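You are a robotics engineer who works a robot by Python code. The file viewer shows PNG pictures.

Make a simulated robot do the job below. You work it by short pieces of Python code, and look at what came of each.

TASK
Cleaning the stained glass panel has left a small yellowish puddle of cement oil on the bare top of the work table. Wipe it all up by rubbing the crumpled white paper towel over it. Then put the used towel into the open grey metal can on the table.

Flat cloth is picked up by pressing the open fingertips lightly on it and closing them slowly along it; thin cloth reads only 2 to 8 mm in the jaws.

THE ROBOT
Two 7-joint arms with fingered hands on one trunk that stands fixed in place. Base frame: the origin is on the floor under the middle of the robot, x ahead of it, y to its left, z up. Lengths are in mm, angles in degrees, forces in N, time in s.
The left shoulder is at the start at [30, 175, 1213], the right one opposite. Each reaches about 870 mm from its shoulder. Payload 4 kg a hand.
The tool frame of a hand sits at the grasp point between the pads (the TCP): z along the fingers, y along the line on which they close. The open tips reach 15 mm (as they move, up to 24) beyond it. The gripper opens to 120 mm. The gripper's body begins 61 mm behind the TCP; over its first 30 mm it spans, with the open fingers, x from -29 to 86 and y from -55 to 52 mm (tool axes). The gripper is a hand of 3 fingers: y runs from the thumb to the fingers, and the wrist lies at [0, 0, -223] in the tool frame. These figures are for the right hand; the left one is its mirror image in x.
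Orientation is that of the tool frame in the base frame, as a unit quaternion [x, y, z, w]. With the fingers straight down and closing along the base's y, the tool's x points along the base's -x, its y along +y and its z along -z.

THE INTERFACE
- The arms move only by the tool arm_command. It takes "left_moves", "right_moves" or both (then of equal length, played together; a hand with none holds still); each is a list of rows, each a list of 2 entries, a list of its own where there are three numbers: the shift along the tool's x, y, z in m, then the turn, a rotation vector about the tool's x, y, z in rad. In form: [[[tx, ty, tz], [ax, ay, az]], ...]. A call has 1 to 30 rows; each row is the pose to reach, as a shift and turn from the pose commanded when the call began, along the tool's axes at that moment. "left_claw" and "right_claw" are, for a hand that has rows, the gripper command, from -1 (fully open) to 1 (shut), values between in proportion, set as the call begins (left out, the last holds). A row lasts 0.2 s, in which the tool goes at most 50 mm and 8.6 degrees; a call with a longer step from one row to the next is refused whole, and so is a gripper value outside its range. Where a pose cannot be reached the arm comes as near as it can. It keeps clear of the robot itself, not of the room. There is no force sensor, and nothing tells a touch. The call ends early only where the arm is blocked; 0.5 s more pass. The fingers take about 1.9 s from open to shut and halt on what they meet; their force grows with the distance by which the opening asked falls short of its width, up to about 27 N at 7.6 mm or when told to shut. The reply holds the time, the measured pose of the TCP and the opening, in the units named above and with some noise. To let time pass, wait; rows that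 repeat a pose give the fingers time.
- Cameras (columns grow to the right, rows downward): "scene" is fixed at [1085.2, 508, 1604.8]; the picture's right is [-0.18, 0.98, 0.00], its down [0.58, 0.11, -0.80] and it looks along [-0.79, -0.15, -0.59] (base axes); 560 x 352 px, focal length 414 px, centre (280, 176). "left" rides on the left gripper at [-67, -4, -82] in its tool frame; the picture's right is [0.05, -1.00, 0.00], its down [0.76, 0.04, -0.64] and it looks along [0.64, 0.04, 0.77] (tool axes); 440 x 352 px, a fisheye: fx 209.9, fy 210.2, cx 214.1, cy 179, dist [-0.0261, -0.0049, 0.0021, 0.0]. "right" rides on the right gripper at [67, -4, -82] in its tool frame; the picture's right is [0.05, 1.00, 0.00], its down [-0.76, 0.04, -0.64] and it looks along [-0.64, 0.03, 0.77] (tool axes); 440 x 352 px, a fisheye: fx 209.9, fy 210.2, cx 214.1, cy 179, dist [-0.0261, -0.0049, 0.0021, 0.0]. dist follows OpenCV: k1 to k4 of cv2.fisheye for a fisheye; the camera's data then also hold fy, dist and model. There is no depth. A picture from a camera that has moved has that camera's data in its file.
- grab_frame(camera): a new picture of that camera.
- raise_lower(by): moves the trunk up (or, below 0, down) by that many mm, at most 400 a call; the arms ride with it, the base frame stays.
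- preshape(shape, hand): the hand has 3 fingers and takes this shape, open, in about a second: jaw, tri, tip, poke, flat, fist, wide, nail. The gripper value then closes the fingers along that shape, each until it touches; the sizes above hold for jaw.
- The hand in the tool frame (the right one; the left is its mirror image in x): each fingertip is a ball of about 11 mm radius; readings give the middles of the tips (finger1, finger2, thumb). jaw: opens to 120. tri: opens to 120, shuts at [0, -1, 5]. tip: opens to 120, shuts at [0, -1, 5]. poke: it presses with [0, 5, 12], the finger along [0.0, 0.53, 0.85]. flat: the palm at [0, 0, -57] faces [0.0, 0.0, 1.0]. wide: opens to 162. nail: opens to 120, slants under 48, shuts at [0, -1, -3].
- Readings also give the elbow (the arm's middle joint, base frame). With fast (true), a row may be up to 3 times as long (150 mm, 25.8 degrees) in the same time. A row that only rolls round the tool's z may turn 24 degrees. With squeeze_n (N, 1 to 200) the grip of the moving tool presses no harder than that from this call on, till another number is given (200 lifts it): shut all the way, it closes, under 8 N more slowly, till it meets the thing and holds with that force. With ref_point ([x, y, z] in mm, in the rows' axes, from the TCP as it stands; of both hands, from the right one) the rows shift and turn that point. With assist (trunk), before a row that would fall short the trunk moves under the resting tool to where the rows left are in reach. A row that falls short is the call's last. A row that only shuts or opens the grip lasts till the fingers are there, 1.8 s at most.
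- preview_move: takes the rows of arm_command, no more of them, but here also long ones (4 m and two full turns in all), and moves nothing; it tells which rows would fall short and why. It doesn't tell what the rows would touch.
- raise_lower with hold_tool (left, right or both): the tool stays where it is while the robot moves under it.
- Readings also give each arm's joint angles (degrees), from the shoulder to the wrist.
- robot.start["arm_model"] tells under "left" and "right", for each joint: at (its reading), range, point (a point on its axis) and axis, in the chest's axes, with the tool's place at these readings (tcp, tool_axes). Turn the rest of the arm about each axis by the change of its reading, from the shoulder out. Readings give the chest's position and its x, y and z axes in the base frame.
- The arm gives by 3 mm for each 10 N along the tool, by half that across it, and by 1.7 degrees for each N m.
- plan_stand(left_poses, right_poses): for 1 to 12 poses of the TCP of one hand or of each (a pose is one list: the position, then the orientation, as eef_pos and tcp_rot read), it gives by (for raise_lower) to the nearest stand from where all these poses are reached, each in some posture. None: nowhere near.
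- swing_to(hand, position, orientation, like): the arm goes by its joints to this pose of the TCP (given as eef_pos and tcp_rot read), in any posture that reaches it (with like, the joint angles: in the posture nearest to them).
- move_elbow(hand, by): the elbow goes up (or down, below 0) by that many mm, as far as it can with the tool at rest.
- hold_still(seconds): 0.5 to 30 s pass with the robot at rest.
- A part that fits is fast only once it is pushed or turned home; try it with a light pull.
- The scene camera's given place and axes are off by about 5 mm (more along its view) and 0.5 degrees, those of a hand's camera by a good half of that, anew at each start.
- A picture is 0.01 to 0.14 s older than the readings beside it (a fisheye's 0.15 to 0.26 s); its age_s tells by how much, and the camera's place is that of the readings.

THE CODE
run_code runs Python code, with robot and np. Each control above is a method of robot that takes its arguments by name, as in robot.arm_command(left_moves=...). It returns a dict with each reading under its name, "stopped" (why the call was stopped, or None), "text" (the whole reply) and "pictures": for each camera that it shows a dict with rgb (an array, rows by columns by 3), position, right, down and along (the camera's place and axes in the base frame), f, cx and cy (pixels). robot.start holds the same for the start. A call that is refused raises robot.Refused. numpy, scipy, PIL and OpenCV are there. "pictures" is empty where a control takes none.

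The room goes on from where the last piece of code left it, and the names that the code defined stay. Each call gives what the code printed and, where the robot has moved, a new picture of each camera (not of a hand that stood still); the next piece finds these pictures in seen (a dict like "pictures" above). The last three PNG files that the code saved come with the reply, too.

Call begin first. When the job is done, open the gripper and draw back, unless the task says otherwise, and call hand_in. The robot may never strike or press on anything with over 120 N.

Request:
begin()

```text
The code runs in /workdir/runs/start0.
time_s: 0.0
left_eef_pos: [371.4, 473.6, 1223.9]
left_tcp_rot: [0.0, 1.0, -0.001, -0.001]
left_opening: 119.8
left_shape: jaw
left_fingertips: [[-15.2, 71.2, 4.4], [14.6, 70.8, 5.0], [-0.4, -71.8, 2.5]]
left_joint angles: [15.0, 9.0, -18.0, 88.5, -14.7, 72.4, 60.7]
left_elbow: [108.7, 314.5, 1505.9]
right_eef_pos: [480.9, 41.7, 1209.3]
right_tcp_rot: [0.0, 1.0, 0.0, 0.0]
right_opening: 120.0
right_shape: jaw
right_fingertips: [[15.5, 69.4, 4.7], [-15.2, 70.4, 5.4], [-0.3, -71.2, 3.5]]
right_joint angles: [-24.8, 39.8, 11.3, 76.9, -24.3, 77.0, -47.5]
right_elbow: [246.8, -154.8, 1467.8]
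trunk travel left (down, up): [-275.0, 265.0]
chest position: [-0.1, 1.0, 1212.0]
chest axes: [[1.0, 0.0, -0.0003], [0.0, 1.0, -0.0001], [0.0003, 0.0001, 1.0]]
at 0 s; pictures: scene, right, left
```

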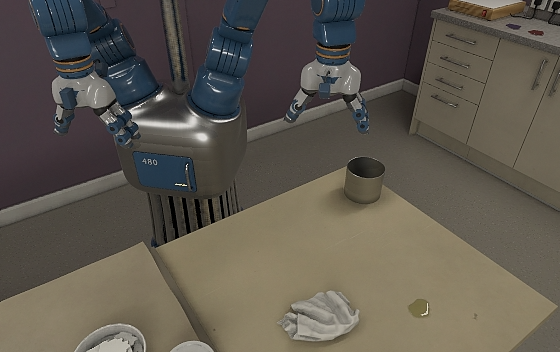

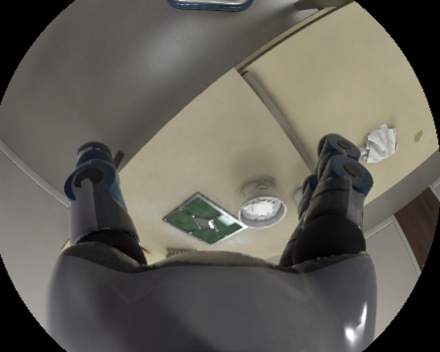

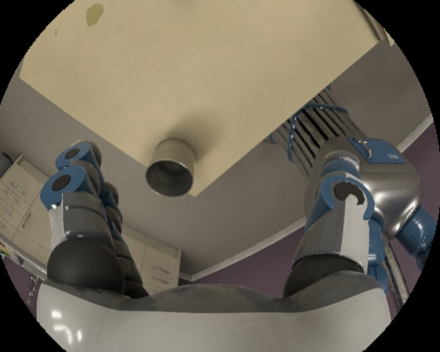

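```python
from PIL import Image
import cv2
print(robot.start.keys())
for k,p in robot.start['pictures'].items():
    print(k,{a:(np.round(b,3) if not isinstance(b,str) else b) for a,b in p.items() if a!='rgb'})
print(robot.start['arm_model'])
def save(p,name,s=3,box=None):
    im=Image.fromarray(p['rgb'])
    if box: im=im.crop(box)
    im.resize((im.width*s,im.height*s),Image.BICUBIC).save(name)
P0=robot.start['pictures']
save(P0['scene'],'a.png',3);save(P0['left'],'b.png',3);save(P0['right'],'c.png',3)
```

```text
dict_keys(['stopped', 'text', 'time_s', 'left_eef_pos', 'left_tcp_rot', 'left_opening', 'left_shape', 'left_fingertips', 'left_joint angles', 'left_elbow', 'right_eef_pos', 'right_tcp_rot', 'right_opening', 'right_shape', 'right_fingertips', 'right_joint angles', 'right_elbow', 'trunk travel left (down, up)', 'chest position', 'chest axes', 'pictures', 'arm_model'])
scene {'position': array([1085.2,  508. , 1604.8]), 'right': array([-0.184,  0.983,  0.   ]), 'down': array([ 0.584,  0.109, -0.805]), 'along': array([-0.791, -0.148, -0.594]), 'f': np.float64(414.3), 'cx': np.float64(280.0), 'cy': np.float64(176.0), 'age_s': np.float64(0.038)}
right {'position': array([ 414.8,   37.6, 1291.2]), 'right': array([-0.055,  0.998,  0.   ]), 'down': array([0.765, 0.042, 0.643]), 'along': array([ 0.642,  0.036, -0.766]), 'f': np.float64(209.9), 'cx': np.float64(214.1), 'cy': np.float64(179.0), 'fy': np.float64(210.2), 'dist': array([-0.026, -0.005,  0.002,  0.   ]), 'model': 'fisheye', 'age_s': np.float64(0.221)}
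left {'position': array([ 437.1,  470.1, 1305. ]), 'right': array([-0.055, -0.998, -0.002]), 'down': array([-0.763,  0.041,  0.645]), 'along': array([-0.644,  0.037, -0.764]), 'f': np.float64(209.9), 'cx': np.float64(214.1), 'cy': np.float64(179.0), 'fy': np.float64(210.2), 'dist': array([-0.026, -0.005,  0.002,  0.   ]), 'model': 'fisheye', 'age_s': np.float64(0.214)}
{'left': {'at': [15.0, 9.03, -17.99, 88.48, -14.74, 72.44, 60.65], 'range': [[-129.0, 129.0], [-84.0, 118.0], [-147.0, 147.0], [2.0, 147.0], [-164.0, 164.0], [-115.0, 115.0], [-172.0, 172.0]], 'point': [[29.6, 120.1, -150.1], [29.6, 174.9, 0.2], [44.7, 212.5, 91.5], [109.7, 316.8, 292.6], [196.1, 375.8, 296.2], [369.7, 473.4, 233.3], [369.7, 473.5, 163.3]], 'axis': [[-0.0003, 0.3428, 0.9394], [-0.2587, 0.9074, -0.3312], [-0.1512, -0.3767, -0.9139], [-0.5407, 0.8055, -0.2426], [-0.8312, -0.4673, 0.3012], [-0.49, 0.8717, 0.0001], [-0.0004, -0.0003, 1.0]], 'slides': [False, False, False, False, False, False, False], 'tcp': [369.8, 473.5, 10.7], 'tool_axes': [[-1.0, 0.0001, -0.0004], [0.0001, 1.0, 0.0003], [0.0004, 0.0003, -1.0]]}, 'right': {'at': [-24.78, 39.77, 11.29, 76.91, -24.31, 77.01, -47.49], 'range': [[-129.0, 129.0], [-84.0, 118.0], [-147.0, 147.0], [2.0, 147.0], [-164.0, 164.0], [-115.0, 115.0], [-172.0, 172.0]], 'point': [[29.6, -120.2, -150.1], [29.6, -175.1, 0.2], [87.5, -176.3, 81.5], [244.5, -154.6, 256.0], [330.5, -95.8, 265.9], [480.6, 41.8, 219.0], [480.6, 41.8, 149.0]], 'axis': [[0.0003, 0.343, -0.9394], [-0.4192, 0.8529, 0.3112], [0.5806, -0.0118, 0.8141], [-0.5477, 0.7342, 0.4012], [0.7183, 0.6585, -0.2245], [-0.6758, 0.7371, 0.0], [0.0002, 0.0002, -1.0]], 'slides': [False, False, False, False, False, False, False], 'tcp': [480.7, 41.8, -3.6], 'tool_axes': [[-1.0, -0.0001, -0.0002], [-0.0001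, 1.0, 0.0002], [0.0002, 0.0002, -1.0]]}}
at 0 s; pictures: a.png, b.png, c.png
```

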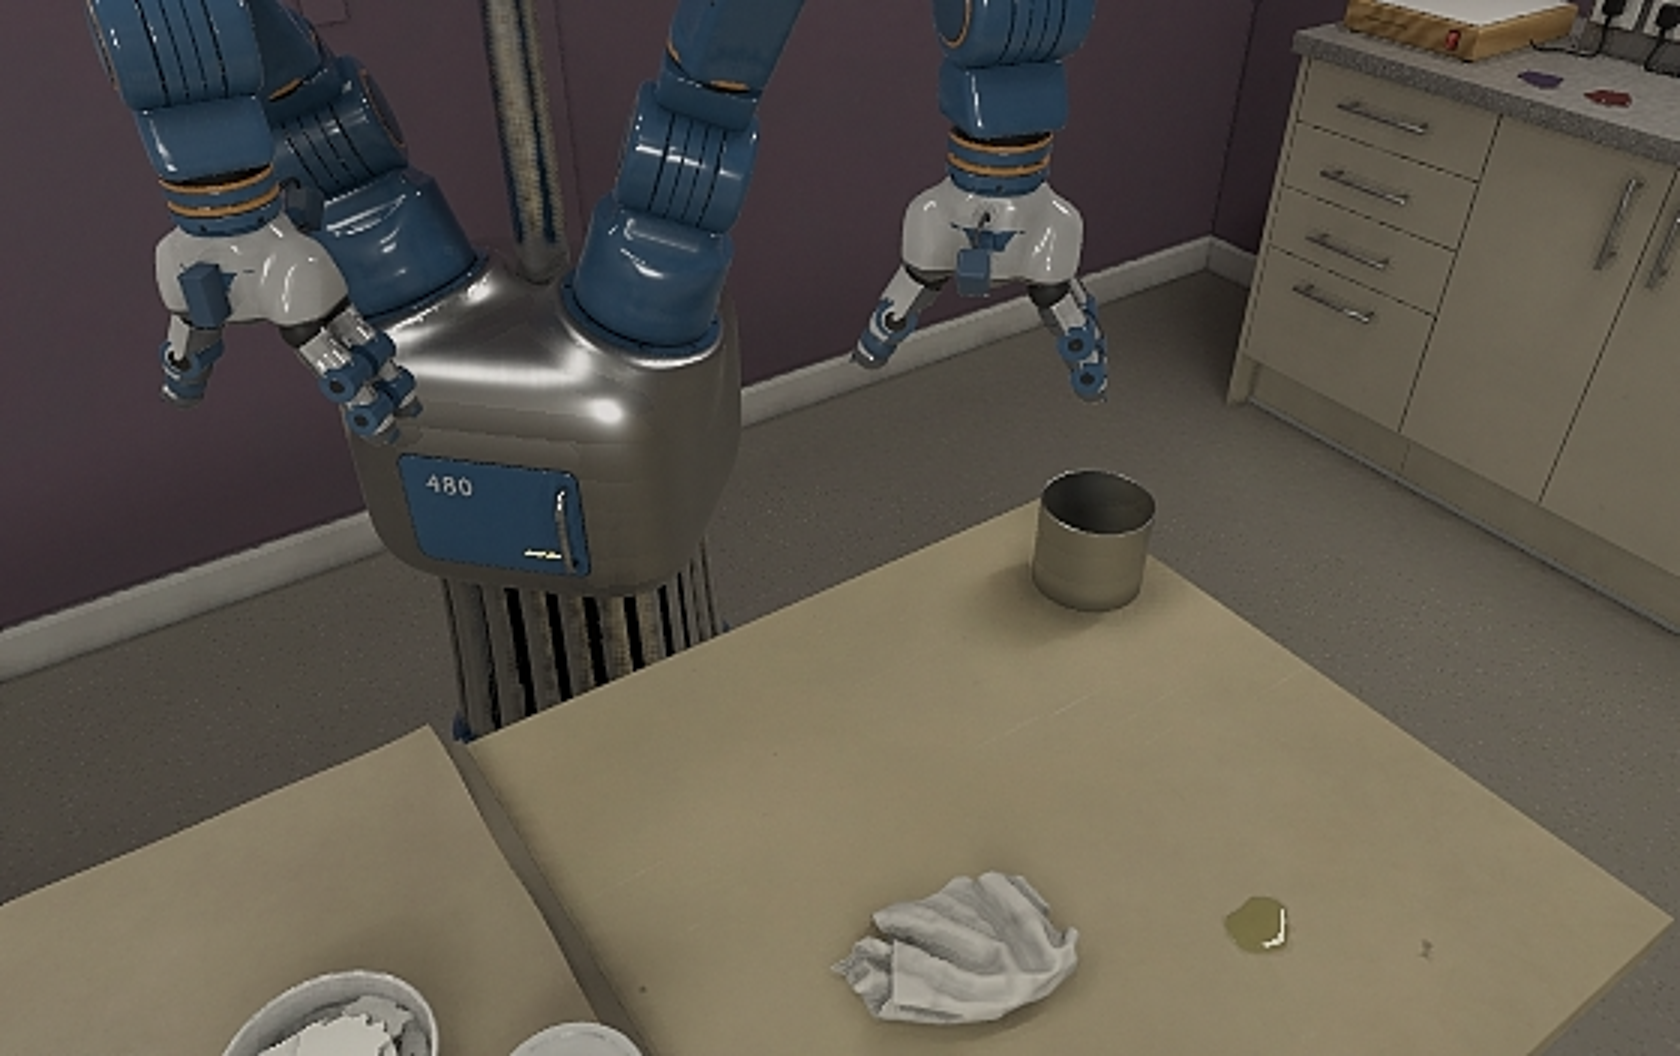

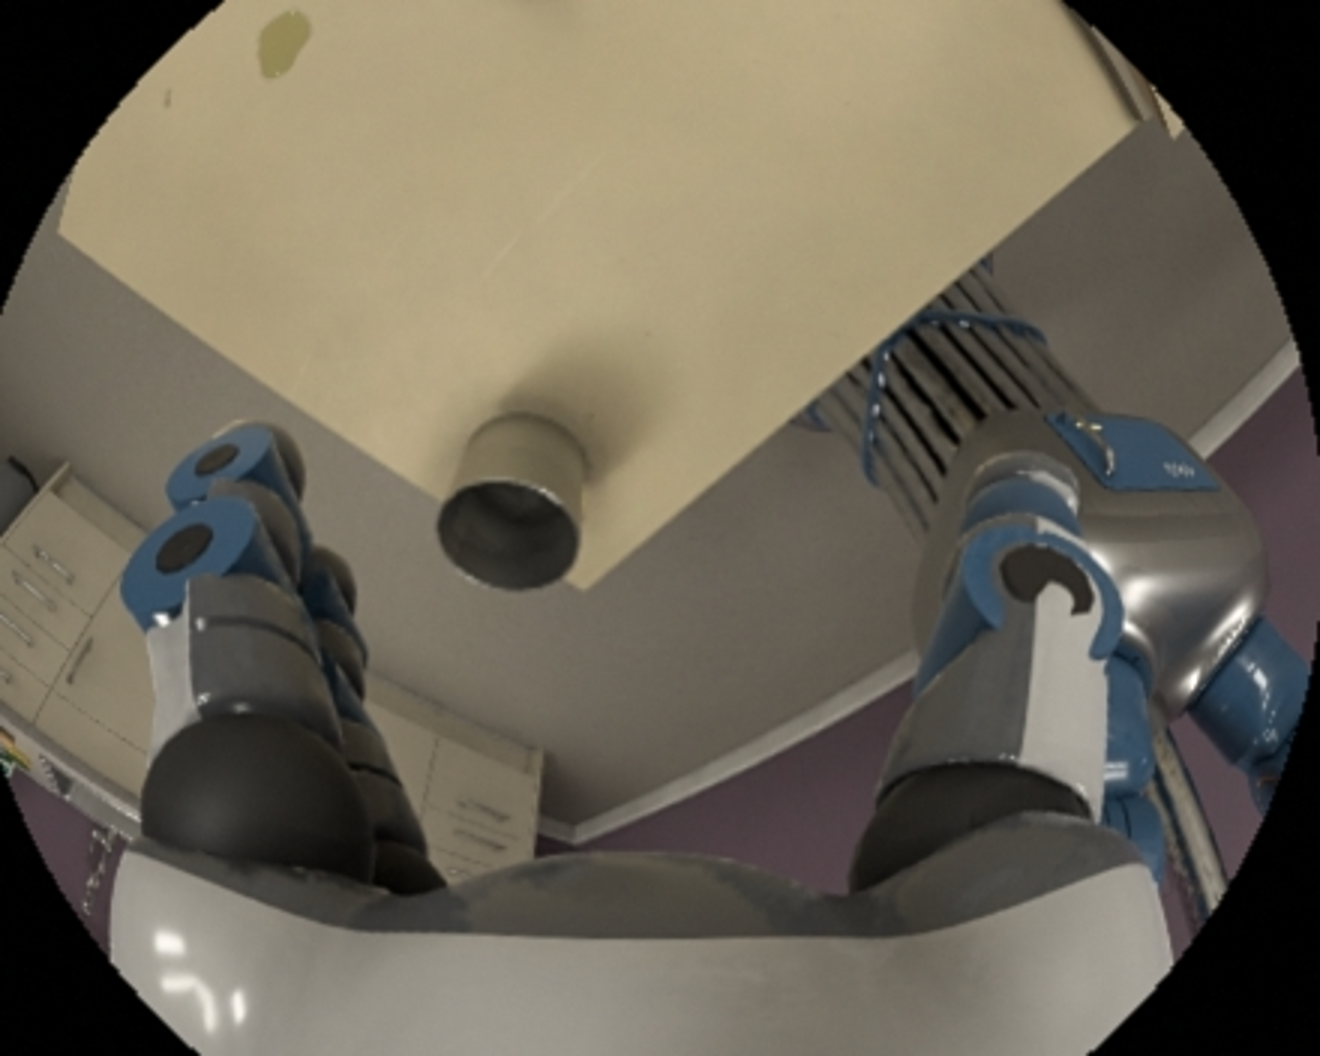

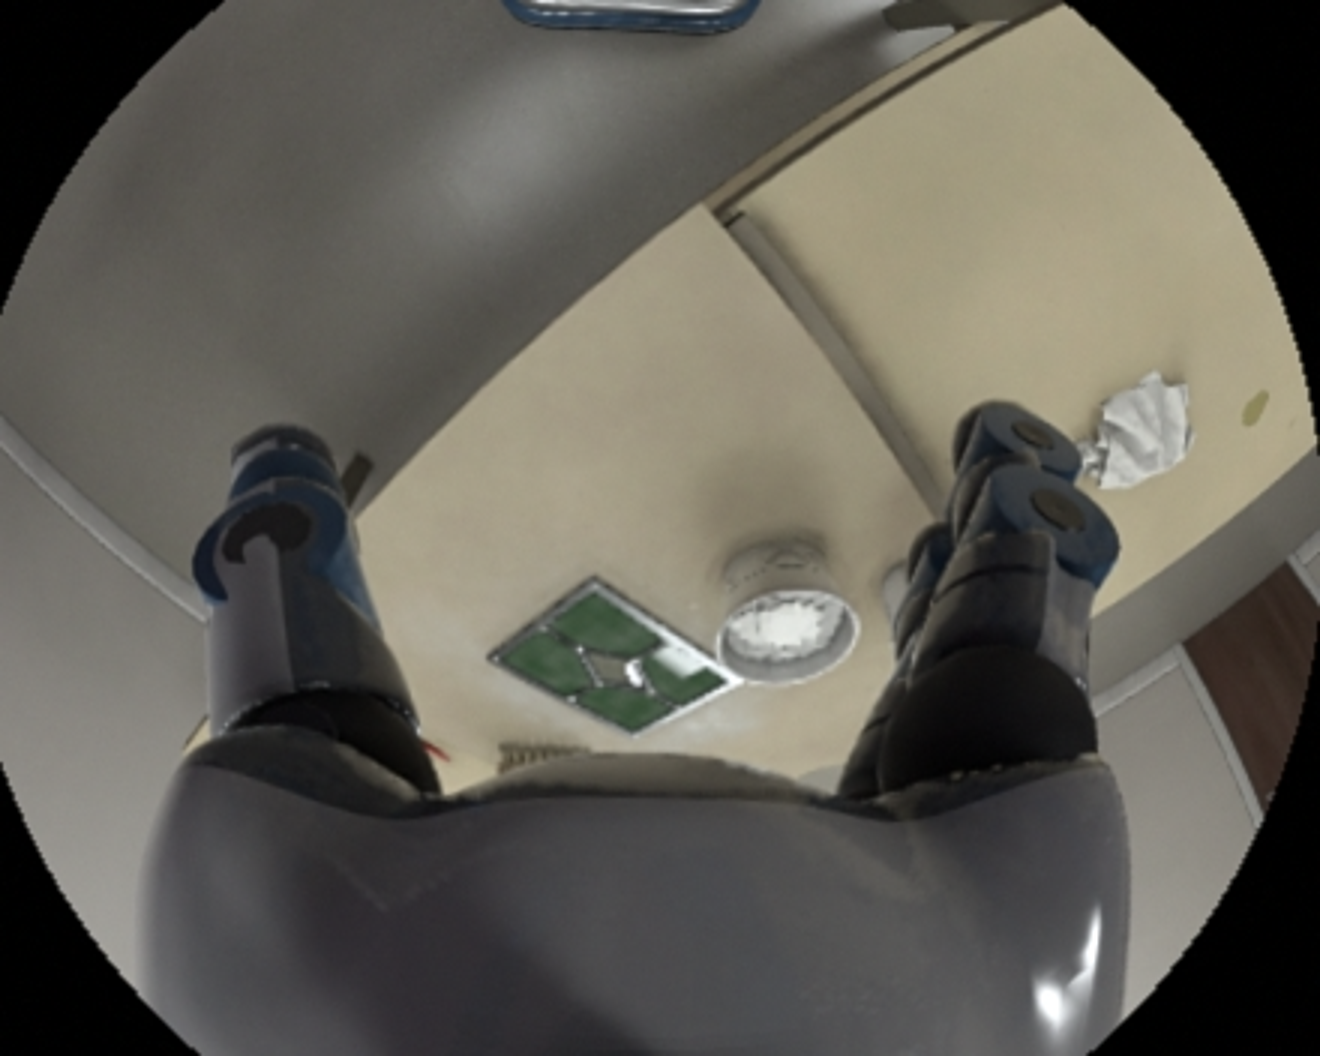

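```python
from scipy.spatial.transform import Rotation as R
def ray(p,u,v):
    if p.get('model')=='fisheye':
        K=np.array([[p['f'],0,p['cx']],[0,p['fy'],p['cy']],[0,0,1.]])
        xd=np.array([(u-p['cx'])/p['f'],(v-p['cy'])/p['fy']]); td=np.linalg.norm(xd)
        k=p['dist']; t=td
        for i in range(30): t=td/(1+k[0]*t**2+k[1]*t**4+k[2]*t**6+k[3]*t**8)
        d=np.r_[xd/max(td,1e-9)*np.sin(t),np.cos(t)]
    else:
        d=np.array([(u-p['cx'])/p['f'],(v-p['cy'])/p['f'],1.])
    w=d[0]*np.array(p['right'])+d[1]*np.array(p['down'])+d[2]*np.array(p['along'])
    return np.array(p['position'],float),w/np.linalg.norm(w)
def proj(p,X):
    d=np.array(X,float)-p['position']; c=np.array([d@p['right'],d@p['down'],d@p['along']])
    if p.get('model')=='fisheye':
        r=np.hypot(c[0],c[1]); t=np.arctan2(r,c[2]); k=p['dist']
        td=t*(1+k[0]*t**2+k[1]*t**4+k[2]*t**6+k[3]*t**8)
        return np.array([p['cx']+p['f']*td*c[0]/r,p['cy']+p['fy']*td*c[1]/r])
    return np.array([p['cx']+p['f']*c[0]/c[2],p['cy']+p['f']*c[1]/c[2]])
def tri(*rs):
    A=np.zeros((3,3));b=np.zeros(3)
    for o,d in rs:
        M=np.eye(3)-np.outer(d,d);A+=M;b+=M@o
    X=np.linalg.solve(A,b)
    return X.round(1),[round(float(np.linalg.norm(np.cross(X-o,d))),1) for o,d in rs]
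def onz(p,u,v,z):
    o,d=ray(p,u,v); return (o+d*(z-o[2])/d[2]).round(1)
def r3(p,u,v,s=3): return ray(p,(u+.5)/s-.5,(v+.5)/s-.5)
S,L,Rr=P0['scene'],P0['left'],P0['right']
print('puddle',tri(r3(S,1258,924),r3(L,283,44),r3(Rr,1255,408)))
print('puddle',tri(r3(S,1258,924),r3(L,283,44)))
print('mark',tri(r3(S,1427,949),r3(L,168,98)))
print('corner',tri(r3(S,1672,917),r3(L,58,233)))
print('corner2',tri(r3(S,468,744),r3(L,1143,120)))
print('can rim',tri(r3(S,1098,501),r3(L,509,535)))
print('towel',tri(r3(S,970,950),r3(Rr,1143,432)))
```

```text
puddle (array([530.9, 693.2, 899. ]), [5.3, 8.5, 4.2])
puddle (array([531.2, 692.8, 904.3]), [6.4, 6.4])
mark (array([531. , 798.7, 905.9]), [6.3, 6.3])
corner (array([474.1, 963.8, 907.2]), [7.0, 7.0])
corner2 (array([482.1, 104.6, 909.1]), [0.8, 0.8])
can rim (array([185.4, 568.3, 993.2]), [5.0, 5.0])
towel (array([589.7, 500.8, 903.8]), [0.1, 0.1])
at 0 s; pictures: none, as the robot has not moved
```

```python
st={'r':robot.start}
cmd={'p':np.array(robot.start['left_eef_pos'],float),'R':R.from_quat(robot.start['left_tcp_rot'])}
DOWN=R.from_quat([0,1,0,0])
def yaw(a): return R.from_euler('z',a,degrees=True)*DOWN
def show(r):
    print('t',r['time_s'],'pos',r['left_eef_pos'],'rot',r['left_tcp_rot'],'open',r['left_opening'],'stopped',r['stopped'],'j',r['left_joint angles'],'chest z',r['chest position'][2])
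def sync():
    r=st['r'];cmd['p']=np.array(r['left_eef_pos'],float);cmd['R']=R.from_quat(r['left_tcp_rot'])
def rows_for(poses):
    Ri=cmd['R'].inv()
    return [[(Ri.apply(np.array(p)-cmd['p'])/1000).tolist(),(Ri*q).as_rotvec().tolist()] for p,q in poses]
def interp(p0,q0,p,q,step=35,ang=7):
    rv=(q0.inv()*q).as_rotvec();p=np.array(p,float)
    n=max(1,int(np.ceil(max(np.linalg.norm(p-p0)/step,np.degrees(np.linalg.norm(rv))/ang))))
    return [(p0+(p-p0)*i/n,q0*R.from_rotvec(rv*i/n)) for i in range(1,n+1)]
def play(poses,quiet=False,**kw):
    for i in range(0,len(poses),30):
        ch=poses[i:i+30]
        r=robot.arm_command(left_moves=rows_for(ch),**kw);st['r']=r
        cmd['p']=np.array(ch[-1][0],float);cmd['R']=ch[-1][1]
        if r['stopped']:
            print('STOPPED',r['text']);sync();break
    if not quiet: show(r)
    return r
def go(p,q=None,step=35,ang=7,**kw):
    return play(interp(cmd['p'],cmd['R'],p,cmd['R'] if q is None else q,step,ang),**kw)
def prev(p,q=None):
    print(robot.preview_move(left_moves=rows_for(interp(cmd['p'],cmd['R'],p,cmd['R'] if q is None else q,60,15)))['text'])
prev([590,560,1150],DOWN)
r=go([590,560,1150],DOWN)
print(r['text'])
V1=robot.grab_frame(camera='left')['pictures']['left']
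save(V1,'a.png',3)
```

```text
left hand would fall short: row 4, 5 (row 4: the arm is stretched; short by 14.0 mm and 0.0 degrees; no clear posture reaches the last pose from here; it does with the tool turned by [21.0, -21.0, 0.0] degrees about the base axes; with assist the robot looks for a place from which the rows are in reach)
left fingertips at the last pose, as now bent (base frame): [[604.0, 631.0, 1146.0], [574.0, 631.0, 1146.0], [589.0, 488.0, 1147.0]]
t 2.0 pos [531.3, 537.1, 1166.2] rot [0.0, 1.0, -0.001, -0.001] open 119.8 stopped None j [26.9, 55.7, -15.5, 16.1, -3.7, 97.6, 54.7] chest z 1212.1
time_s: 2.0
left_eef_pos: [531.3, 537.1, 1166.2]
left_tcp_rot: [0.0, 1.0, -0.001, -0.001]
left_opening: 119.8
left_shape: jaw
left_fingertips: [[-15.2, 71.2, 4.4], [14.6, 70.8, 5.0], [-0.4, -71.8, 2.5]]
left_joint angles: [26.9, 55.7, -15.5, 16.1, -3.7, 97.6, 54.7]
left_elbow: [289.4, 364.1, 1312.2]
left hand out of reach, approached as far as the arm can: row 7 (row 7: the arm is stretched; short by 33.0 mm and 0.0 degrees)
right_eef_pos: [480.9, 41.4, 1209.4]
right_tcp_rot: [0.0, 1.0, 0.0, 0.0]
right_opening: 120.0
right_shape: jaw
right_fingertips: [[15.5, 69.4, 4.7], [-15.2, 70.4, 5.4], [-0.3, -71.2, 3.5]]
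right_joint angles: [-24.8, 39.8, 11.3, 76.8, -24.3, 77.1, -47.5]
right_elbow: [246.8, -154.8, 1467.8]
left joints allow a turn about the tool's z of: [230.0, -120.0]
trunk travel left (down, up): [-275.0, 265.0]
chest position: [-0.4, 0.7, 1212.1]
chest axes: [[1.0, -0.0001, 0.0], [0.0001, 1.0, 0.0002], [0.0, -0.0002, 1.0]]
at 2 s; pictures: scene, left, a.png
```

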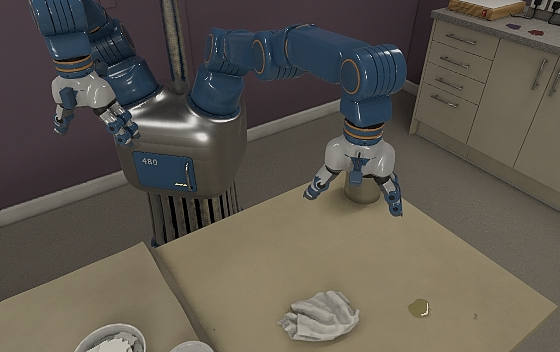

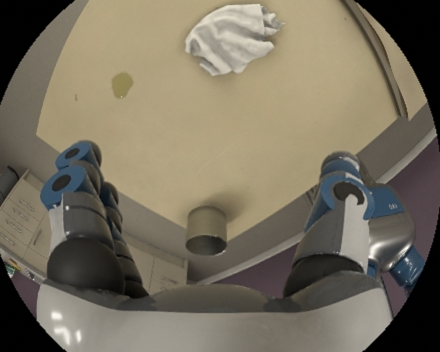

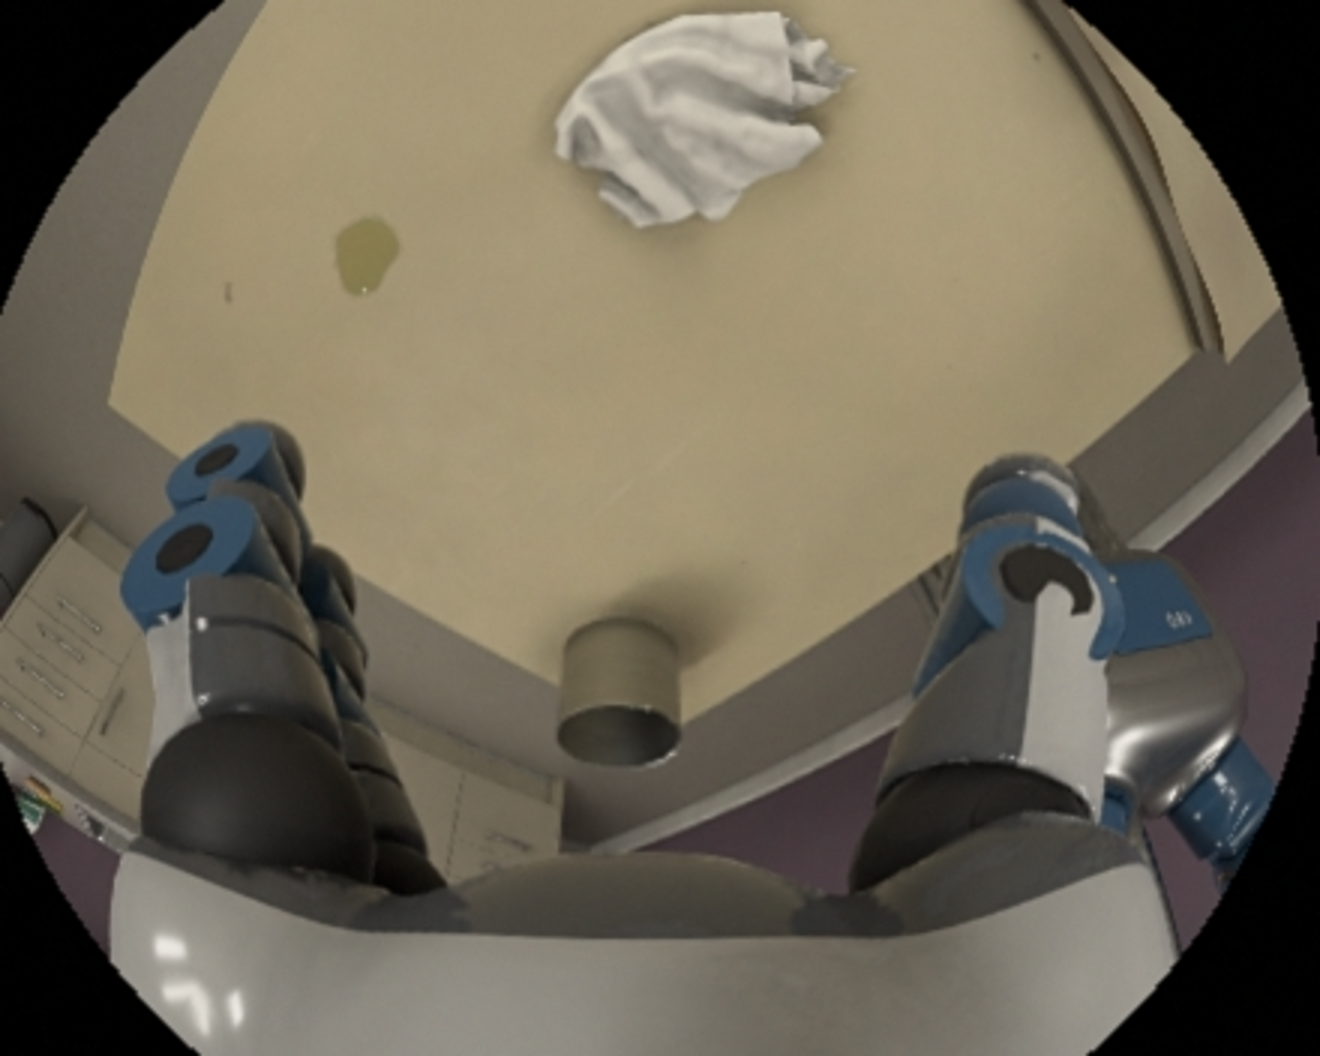

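```python
sync()
def play(poses,quiet=False,**kw):
    for i in range(0,len(poses),30):
        ch=poses[i:i+30]
        r=robot.arm_command(left_moves=rows_for(ch),**kw);st['r']=r
        cmd['p']=np.array(ch[-1][0],float);cmd['R']=ch[-1][1]
        if r['stopped'] or 'out of reach' in r['text'] or 'short by' in r['text']:
            print('STOPPED',r['text']);sync();break
    if not quiet: show(r)
    return r
print('puddle',tri(r3(V1,366,253),r3(L,283,44)),tri(r3(V1,366,253),r3(S,1258,924)))
print('mark',tri(r3(V1,228,293),r3(L,168,98)),tri(r3(V1,228,293),r3(S,1427,949)))
print('corner',tri(r3(V1,108,403),r3(L,58,233)))
print('corner2',tri(r3(V1,1197,350),r3(L,1143,120)))
print('spot',tri(r3(V1,1036,57),r3(S,642,989)))
print('can rim',tri(r3(V1,619,736),r3(L,509,535)))
print('towel tip',tri(r3(V1,856,70),r3(S,832,967)))
print('towel c1',tri(r3(V1,781,13),r3(S,895,1008)))
print('towel c2',tri(r3(V1,817,128),r3(S,873,915)))
print('towel c3',tri(r3(V1,558,152),r3(S,1075,930)))
for uv in [(556,130),(600,60),(680,15),(781,13),(856,70),(820,145),(720,218),(640,227),(600,195)]:
    print(uv,onz(V1,uv[0]/3,uv[1]/3,912))
for uv in [(335,240),(370,215),(399,240),(385,275),(360,296),(340,275)]:
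    print(uv,onz(V1,uv[0]/3,uv[1]/3,902))
for uv in [(438,525),(500,480),(580,535),(520,590)]:
    print(uv,onz(L,uv[0]/3,uv[1]/3,993))
save(V1,'a.png',8,(170,0,300,90))
save(S,'b.png',8,(265,275,375,352))
```

```text
puddle (array([532.2, 703.6, 895.5]), [1.2, 1.2]) (array([537.6, 689.3, 911.8]), [5.0, 5.0])
mark (array([530.7, 809.2, 901.8]), [0.6, 0.6]) (array([535.6, 794.8, 911.5]), [5.1, 5.1])
corner (array([472.9, 988.2, 895.2]), [0.8, 0.8])
corner2 (array([480.7, 104.9, 906.7]), [2.9, 2.9])
spot (array([655.2, 300.7, 899.2]), [2.6, 2.6])
can rim (array([172.9, 576.3, 982. ]), [0.6, 0.6])
towel tip (array([621.6, 418.4, 906. ]), [3.5, 3.5])
towel c1 (array([649.8, 462.1, 918.3]), [2.1, 2.1])
towel c2 (array([585.3, 440.6, 915.4]), [5.4, 5.4])
towel c3 (array([577. , 571.1, 925.5]), [5.6, 5.6])
(556, 130) [587.3 578.1 912. ]
(600, 60) [624.1 553.3 912. ]
(680, 15) [647.6 512.7 912. ]
(781, 13) [650.6 462.4 912. ]
(856, 70) [621.5 423.4 912. ]
(820, 145) [576.4 442.9 912. ]
(720, 218) [533.4 496.4 912. ]
(640, 227) [529.6 538.7 912. ]
(600, 195) [549.  558.4 912. ]
(335, 240) [545.4 717.4 902. ]
(370, 215) [555.7 691.4 902. ]
(399, 240) [536.9 676.2 902. ]
(385, 275) [517.  689.4 902. ]
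(360, 296) [506.7 709.  902. ]
(340, 275) [522.8 719.2 902. ]
(438, 525) [192.  620.1 993. ]
(500, 480) [224.8 570.1 993. ]
(580, 535) [178.2 525.6 993. ]
(520, 590) [129.9 574.8 993. ]
at 2 s; pictures: a.png, b.png
```

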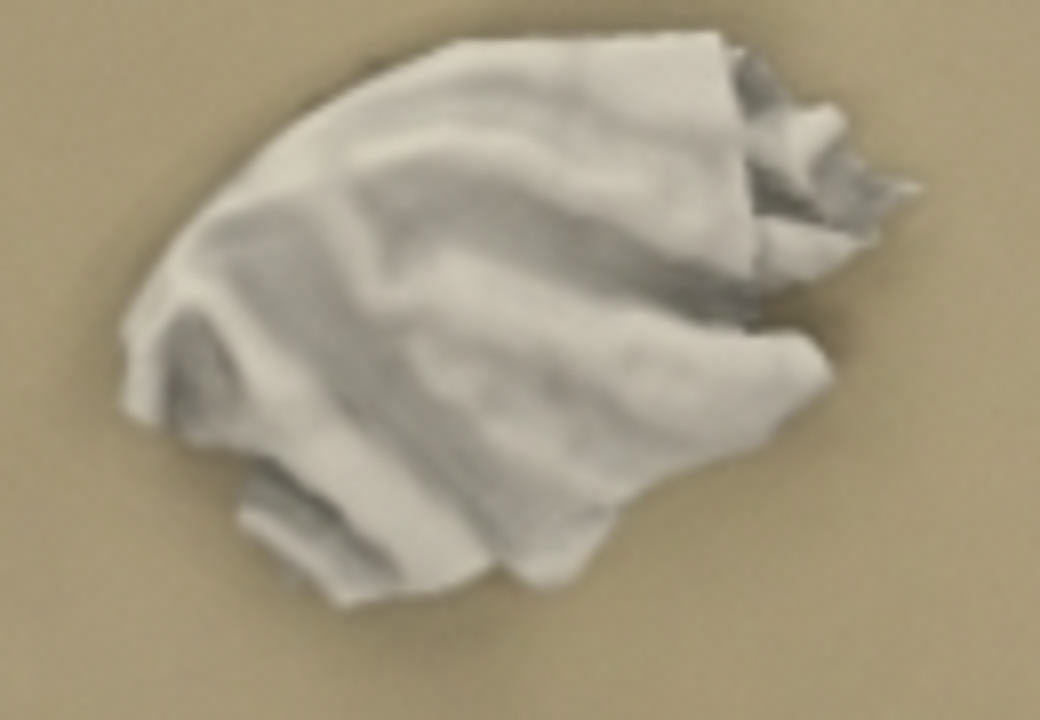

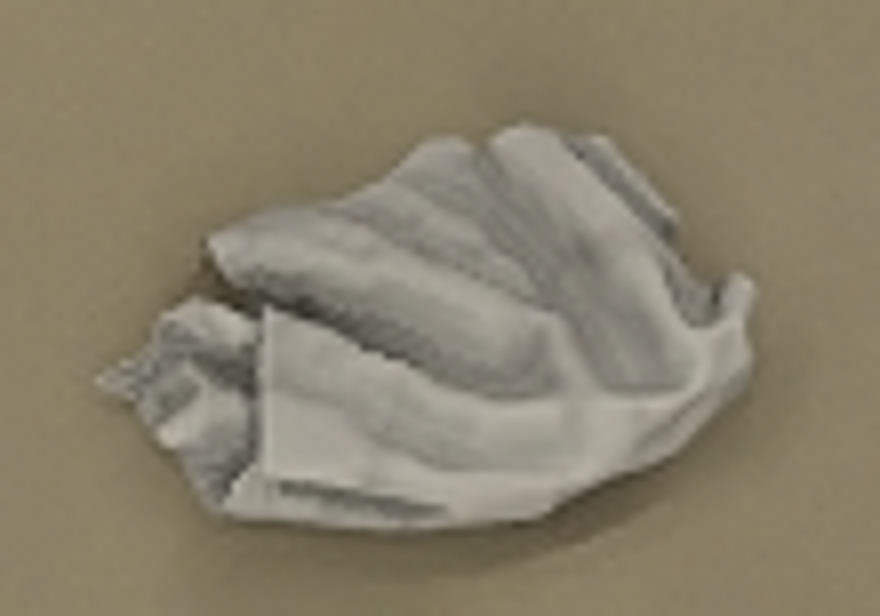

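```python
def ori(y,t): return R.from_euler('z',y,degrees=True)*R.from_euler('y',-t,degrees=True)*DOWN
for p,q in [([590,505,905],ori(28,10)),([590,505,905],ori(28,14)),([532,700,915],ori(46,32)),([560,730,915],ori(46,40))]:
    prev(p,q)
r=go([560,490,1060],ori(28,14))
robot.hold_still(seconds=0.5)
V2=robot.grab_frame(camera='left')['pictures']['left']
save(V2,'a.png',3)
r=go([520,660,1040],ori(45,30))
robot.hold_still(seconds=0.5)
V3=robot.grab_frame(camera='left')['pictures']['left']
save(V3,'b.png',3)
```

```text
every row is in reach
left fingertips at the last pose, as now bent (base frame): [[572.0, 576.0, 906.0], [546.0, 563.0, 900.0], [626.0, 443.0, 905.0]]
every row is in reach
left fingertips at the last pose, as now bent (base frame): [[573.0, 577.0, 907.0], [547.0, 563.0, 899.0], [626.0, 443.0, 905.0]]
every row is in reach
left fingertips at the last pose, as now bent (base frame): [[494.0, 762.0, 922.0], [476.0, 744.0, 906.0], [587.0, 653.0, 916.0]]
every row is in reach
left fingertips at the last pose, as now bent (base frame): [[521.0, 791.0, 924.0], [505.0, 775.0, 905.0], [615.0, 683.0, 916.0]]
t 3.6 pos [559.8, 491.8, 1062.8] rot [-0.242, 0.962, 0.03, 0.121] open 119.8 stopped None j [15.0, 41.8, -22.3, 69.8, -2.3, 45.7, 88.3] chest z 1212.0
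t 5.8 pos [520.7, 659.0, 1043.3] rot [-0.367, 0.893, 0.098, 0.241] open 119.8 stopped None j [29.9, 44.5, -23.5, 65.2, 4.4, 28.0, 87.3] chest z 1212.0
at 6 s; pictures: scene, left, a.png, b.png
```

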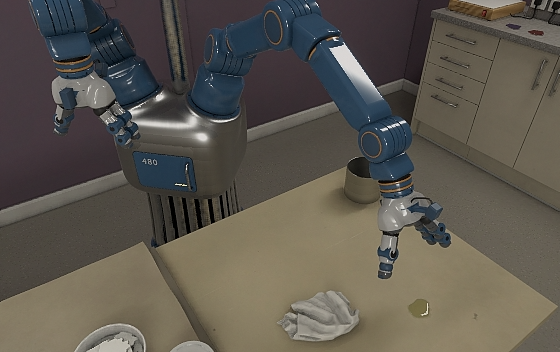

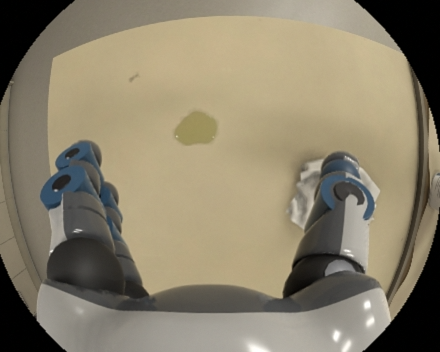

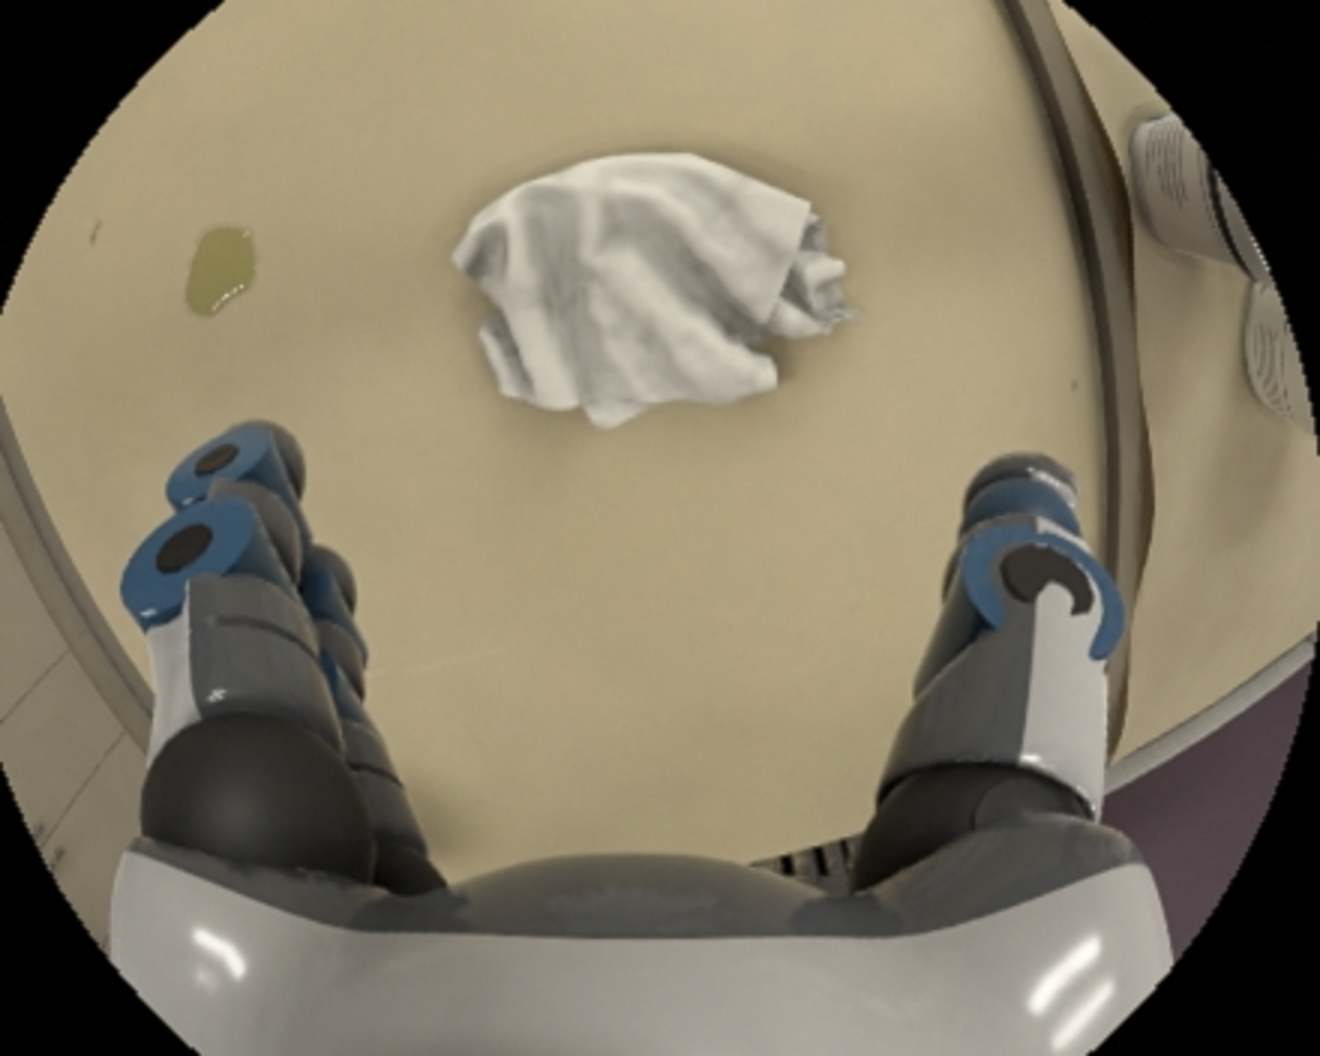

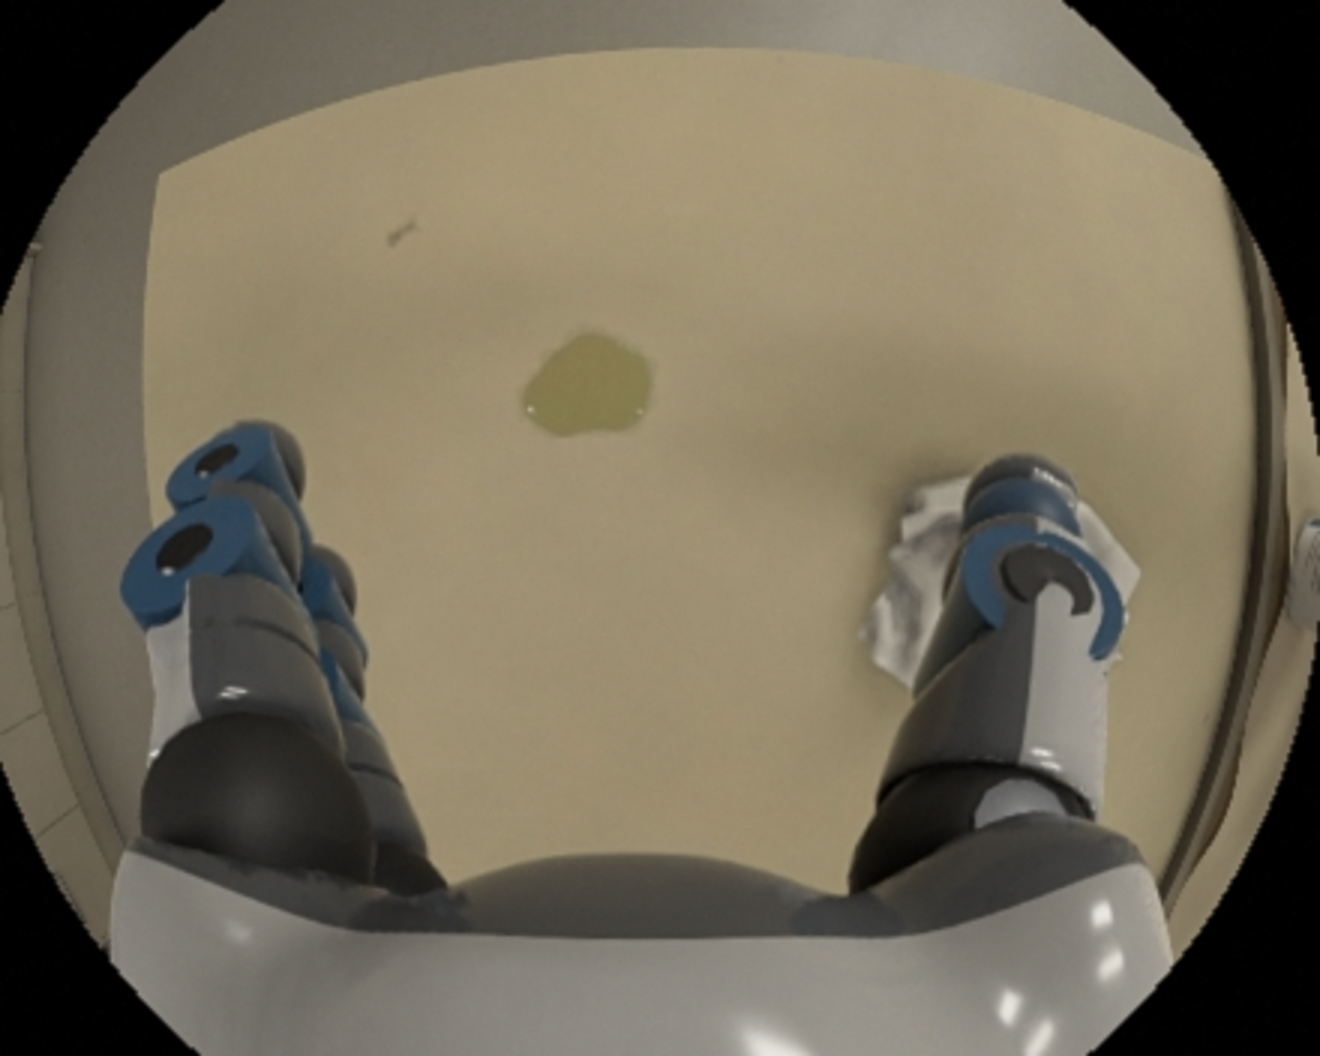

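```python
from scipy.optimize import least_squares
views={'L':L,'V1':V1,'V2':V2,'V3':V3,'S':S}
obs={'puddle':{'L':(283,44),'V1':(366,253),'V2':(221,270),'V3':(590,387),'S':(1258,924)},
'mark':{'L':(168,98),'V1':(228,293),'V2':(95,233),'V3':(401,234),'S':(1427,949)},
'corner':{'L':(58,233),'V1':(108,403),'V3':(159,175),'S':(1672,917)},
'spot':{'V1':(1036,57),'V2':(1074,384),'S':(642,989)},
'corner2':{'L':(1143,120),'S':(468,744)},
'can':{'L':(509,535),'V1':(619,736),'S':(1098,501)},
'tip':{'V1':(856,70),'V2':(858,314),'S':(832,967)},
'c1':{'V1':(781,13),'V2':(808,203),'S':(895,1008)},
'c1b':{'V1':(793,104),'V2':(768,321),'S':(894,941)},
'c3':{'V1':(558,152),'V2':(453,261),'S':(1075,930)},
}
flat=['puddle','mark','corner','spot','corner2']
names=list(obs)
def corr(p,e):
    M=np.array([p['right'],p['down'],p['along']]).T
    M2=M@R.from_rotvec(np.radians(e[3:])).as_matrix()
    q=dict(p);q['position']=np.array(p['position'])+M@e[:3];q['right'],q['down'],q['along']=M2.T
    return q
X0=np.array([tri(*[r3(views[v],*uv) for v,uv in obs[n].items()])[0] for n in names])
def res(x):
    eL,eS,zt=x[:6],x[6:12],x[12];X=x[13:].reshape(-1,3);o=[]
    for i,n in enumerate(names):
        for v,uv in obs[n].items():
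            p=corr(views[v],eS if v=='S' else eL)
            o+=list((proj(p,X[i])-((np.array(uv)+.5)/3-.5))/0.6)
        if n in flat:o.append((X[i,2]-zt)/0.5)
    o+=list(eL/np.array([3,3,3,.3,.3,.3]))+list(eS/np.array([5,5,8,.5,.5,.5]))
    return np.array(o)
sol=least_squares(res,np.r_[np.zeros(12),902,X0.ravel()])
x=sol.x;eL,eS=x[:6],x[6:12];C=np.linalg.inv(sol.jac.T@sol.jac)
print(eL.round(2),eS.round(2),'table',x[12],np.sqrt(C[12,12]),'rms',np.sqrt((sol.fun**2).mean()))
for n,X in zip(names,x[13:].reshape(-1,3)):print(n,X.round(1))
```

```text
[ 0.83 -2.    3.31 -0.56 -0.22  0.17] [ 2.12 -5.05 -9.74 -0.14  0.35 -0.07] table 898.1335542642049 2.9874034612083697 rms 0.83322396027304
puddle [529.5 699.9 898.1]
mark [527.8 808.4 898.1]
corner [471.4 979.1 898.2]
spot [651.1 304.9 897.9]
corner2 [473.  102.8 898.4]
can [172.3 576.5 984.4]
tip [617.4 423.1 901.9]
c1 [645.8 465.6 914. ]
c1b [596.1 458.5 911.1]
c3 [571.2 576.7 919.2]
at 6 s; pictures: none, as the robot has not moved
```

```python
r=go([470,480,1000],ori(28,10))
tab=[]
for c in np.linspace(-1,1,11):
    r=play([(cmd['p'],cmd['R'])]*2,quiet=True,left_claw=float(c))
    tab.append((c,r['left_opening'],np.array(r['left_fingertips'])))
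    print(round(c,1),r['left_opening'],r['left_fingertips'],r['left_eef_pos'])
```

```text
t 7.9 pos [472.3, 481.5, 999.8] rot [-0.239, 0.967, 0.022, 0.089] open 119.8 stopped None j [17.6, 35.8, -22.6, 92.0, -3.7, 32.2, 85.1] chest z 1212.9
-1.0 119.8 [[-15.2, 71.2, 4.4], [14.6, 70.8, 5.0], [-0.4, -71.8, 2.5]] [472.2, 481.8, 999.8]
-0.8 105.8 [[-15.5, 59.6, 5.0], [14.7, 60.0, 5.4], [0.3, -61.0, 5.4]] [472.2, 482.0, 999.8]
-0.6 96.7 [[-14.7, 57.7, 5.3], [15.5, 58.0, 4.8], [-0.5, -58.5, 4.3]] [472.2, 482.0, 999.7]
-0.4 84.4 [[-15.2, 52.6, 4.7], [14.6, 52.2, 5.2], [-0.7, -52.6, 4.1]] [472.2, 482.0, 999.8]
-0.2 71.2 [[-15.2, 45.9, 5.1], [15.0, 45.6, 5.4], [-1.2, -48.3, 2.7]] [472.2, 482.0, 999.7]
0.0 58.8 [[-14.6, 39.9, 4.5], [15.2, 40.3, 5.1], [-0.1, -40.8, 2.6]] [472.2, 482.0, 999.8]
0.2 44.9 [[-15.5, 32.0, 3.8], [14.4, 31.3, 4.0], [0.4, -32.5, 3.5]] [472.2, 482.0, 999.8]
0.4 35.3 [[-15.4, 27.8, 6.3], [14.3, 28.2, 5.4], [-0.1, -28.7, 2.4]] [472.2, 482.0, 999.7]
0.6 23.2 [[-13.9, 20.4, 4.1], [14.3, 19.9, 3.7], [0.1, -20.2, 2.5]] [472.2, 482.0, 999.7]
0.8 12.2 [[-14.9, 17.5, 5.8], [15.1, 17.3, 5.7], [-0.4, -18.1, 3.3]] [472.2, 482.0, 999.7]
1.0 0.0 [[-17.6, -1.2, 1.9], [18.3, -0.2, 1.1], [0.3, -2.5, -2.5]] [472.1, 482.0, 999.8]
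at 20 s; pictures: scene, left
```

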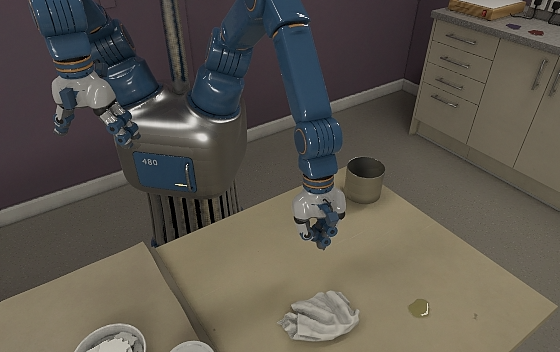

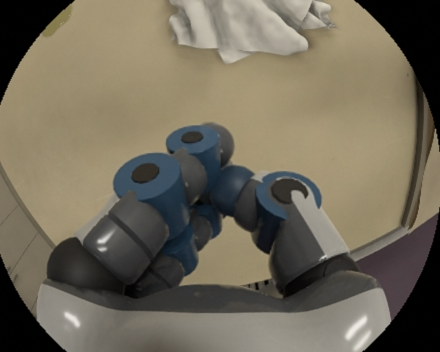

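```python
r=play([(cmd['p'],cmd['R'])]*2,quiet=True,left_claw=0.0)
sync()
r=go([470,480,927],ori(28,10),step=20)
def tips(r):
    return np.array(r['left_eef_pos'])+R.from_quat(r['left_tcp_rot']).apply(np.array(r['left_fingertips']))
off=r['left_eef_pos'][2]-cmd['p'][2]
t0=tips(r)[:,2].min()-cmd['p'][2]
for z in np.arange(925.5,909,-1.5):
    r=go([470,480,z],quiet=True)
    d=r['left_eef_pos'][2]-z-off
    dt=tips(r)[:,2].min()-z-t0
    print(z,r['left_eef_pos'],round(d,1),round(dt,1),(tips(r)[:,2]-11).round(1),r['left_fingertips'])
    if d>1.2 or dt>2.5:break
r=go([470,480,960],step=20)
```

```text
t 24.9 pos [467.6, 478.9, 927.4] rot [-0.24, 0.967, 0.022, 0.084] open 59.7 stopped None j [21.3, 44.1, -21.0, 91.3, -1.6, 24.8, 83.7] chest z 1213.0
925.5 [467.8, 479.1, 926.1] 0.2 0.2 [914.  907.6 910.4] [[-15.2, 41.3, 3.9], [15.3, 40.6, 5.0], [0.1, -41.9, 4.7]]
924.0 [467.1, 479.4, 925.1] 0.7 0.7 [913.  906.6 909.4] [[-15.2, 41.3, 3.9], [15.3, 40.6, 5.0], [0.1, -41.9, 4.7]]
922.5 [467.6, 479.2, 924.7] 1.8 1.8 [912.6 906.3 908.9] [[-15.2, 41.3, 3.9], [15.3, 40.6, 5.0], [0.1, -41.9, 4.7]]
t 27.2 pos [468.6, 478.1, 962.7] rot [-0.24, 0.967, 0.022, 0.084] open 59.7 stopped None j [19.0, 39.9, -22.4, 92.4, -2.0, 28.1, 84.0] chest z 1213.0
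at 27 s; pictures: scene, left
```

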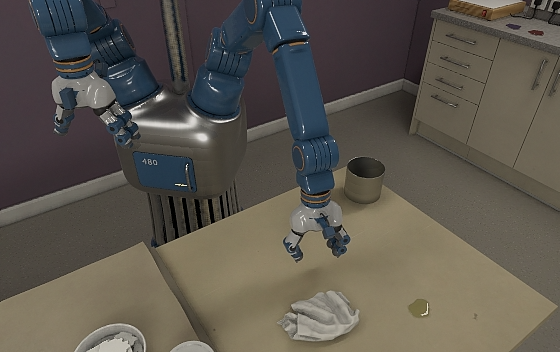

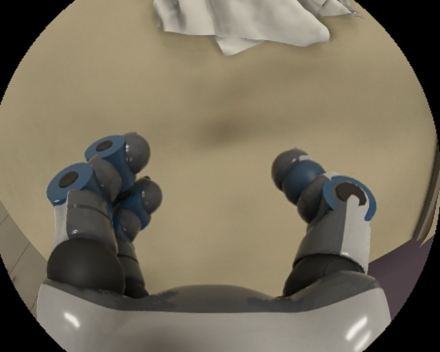

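```python
r=go([470,480,930],step=15)
for z in np.arange(927,906,-2.0):
    r=go([470,480,z],quiet=True)
    d=r['left_eef_pos'][2]-z
    print(z,r['left_eef_pos'],round(d,1),(tips(r)[:,2]-11).round(1),r['left_fingertips'],r['left_tcp_rot'])
    if d>4.5 or r['left_fingertips'][1][2]<2.5:break
G=robot.grab_frame(camera='left')['pictures']['left'];save(G,'a.png',3)
r=go([470,480,960],step=20)
```

```text
t 28.1 pos [469.6, 478.3, 932.1] rot [-0.24, 0.967, 0.022, 0.084] open 59.7 stopped None j [20.7, 43.6, -21.6, 91.5, -1.1, 25.2, 83.4] chest z 1213.0
927.0 [470.0, 478.1, 929.2] 2.2 [917.1 910.7 913.5] [[-15.2, 41.3, 3.9], [15.3, 40.6, 5.0], [0.1, -41.9, 4.7]] [-0.24, 0.967, 0.022, 0.084]
925.0 [468.3, 478.8, 927.8] 2.8 [915.7 909.3 912.1] [[-15.2, 41.3, 3.9], [15.3, 40.6, 5.0], [0.1, -41.9, 4.7]] [-0.24, 0.967, 0.022, 0.084]
923.0 [468.8, 478.8, 924.4] 1.4 [912.3 905.9 908.7] [[-15.2, 41.3, 3.9], [15.3, 40.6, 5.0], [0.1, -41.9, 4.7]] [-0.24, 0.967, 0.022, 0.084]
921.0 [468.4, 479.2, 922.3] 1.3 [910.2 903.8 906.6] [[-15.2, 41.3, 3.9], [15.3, 40.6, 5.0], [0.1, -41.9, 4.7]] [-0.24, 0.967, 0.022, 0.084]
919.0 [469.1, 478.0, 920.5] 1.5 [908.4 902.  904.8] [[-15.2, 41.3, 3.9], [15.3, 40.6, 5.0], [0.1, -41.9, 4.7]] [-0.24, 0.967, 0.022, 0.084]
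917.0 [468.9, 478.1, 920.3] 3.3 [908.2 901.8 904.6] [[-15.2, 41.3, 3.9], [15.3, 40.6, 5.0], [0.1, -41.9, 4.7]] [-0.24, 0.967, 0.022, 0.084]
915.0 [469.9, 479.6, 919.0] 4.0 [907.2 901.4 902.9] [[-15.2, 41.3, 3.9], [14.6, 41.5, 4.5], [0.1, -41.9, 4.7]] [-0.24, 0.967, 0.026, 0.084]
913.0 [470.0, 480.0, 918.8] 5.8 [907.  901.3 902.7] [[-15.2, 41.3, 3.9], [14.6, 41.5, 4.5], [0.1, -41.9, 4.7]] [-0.24, 0.967, 0.026, 0.082]
t 33.0 pos [467.2, 479.2, 961.9] rot [-0.24, 0.967, 0.023, 0.084] open 59.4 stopped None j [18.8, 40.1, -22.9, 92.2, -1.3, 28.2, 83.4] chest z 1210.8
at 33 s; pictures: scene, a.png
```

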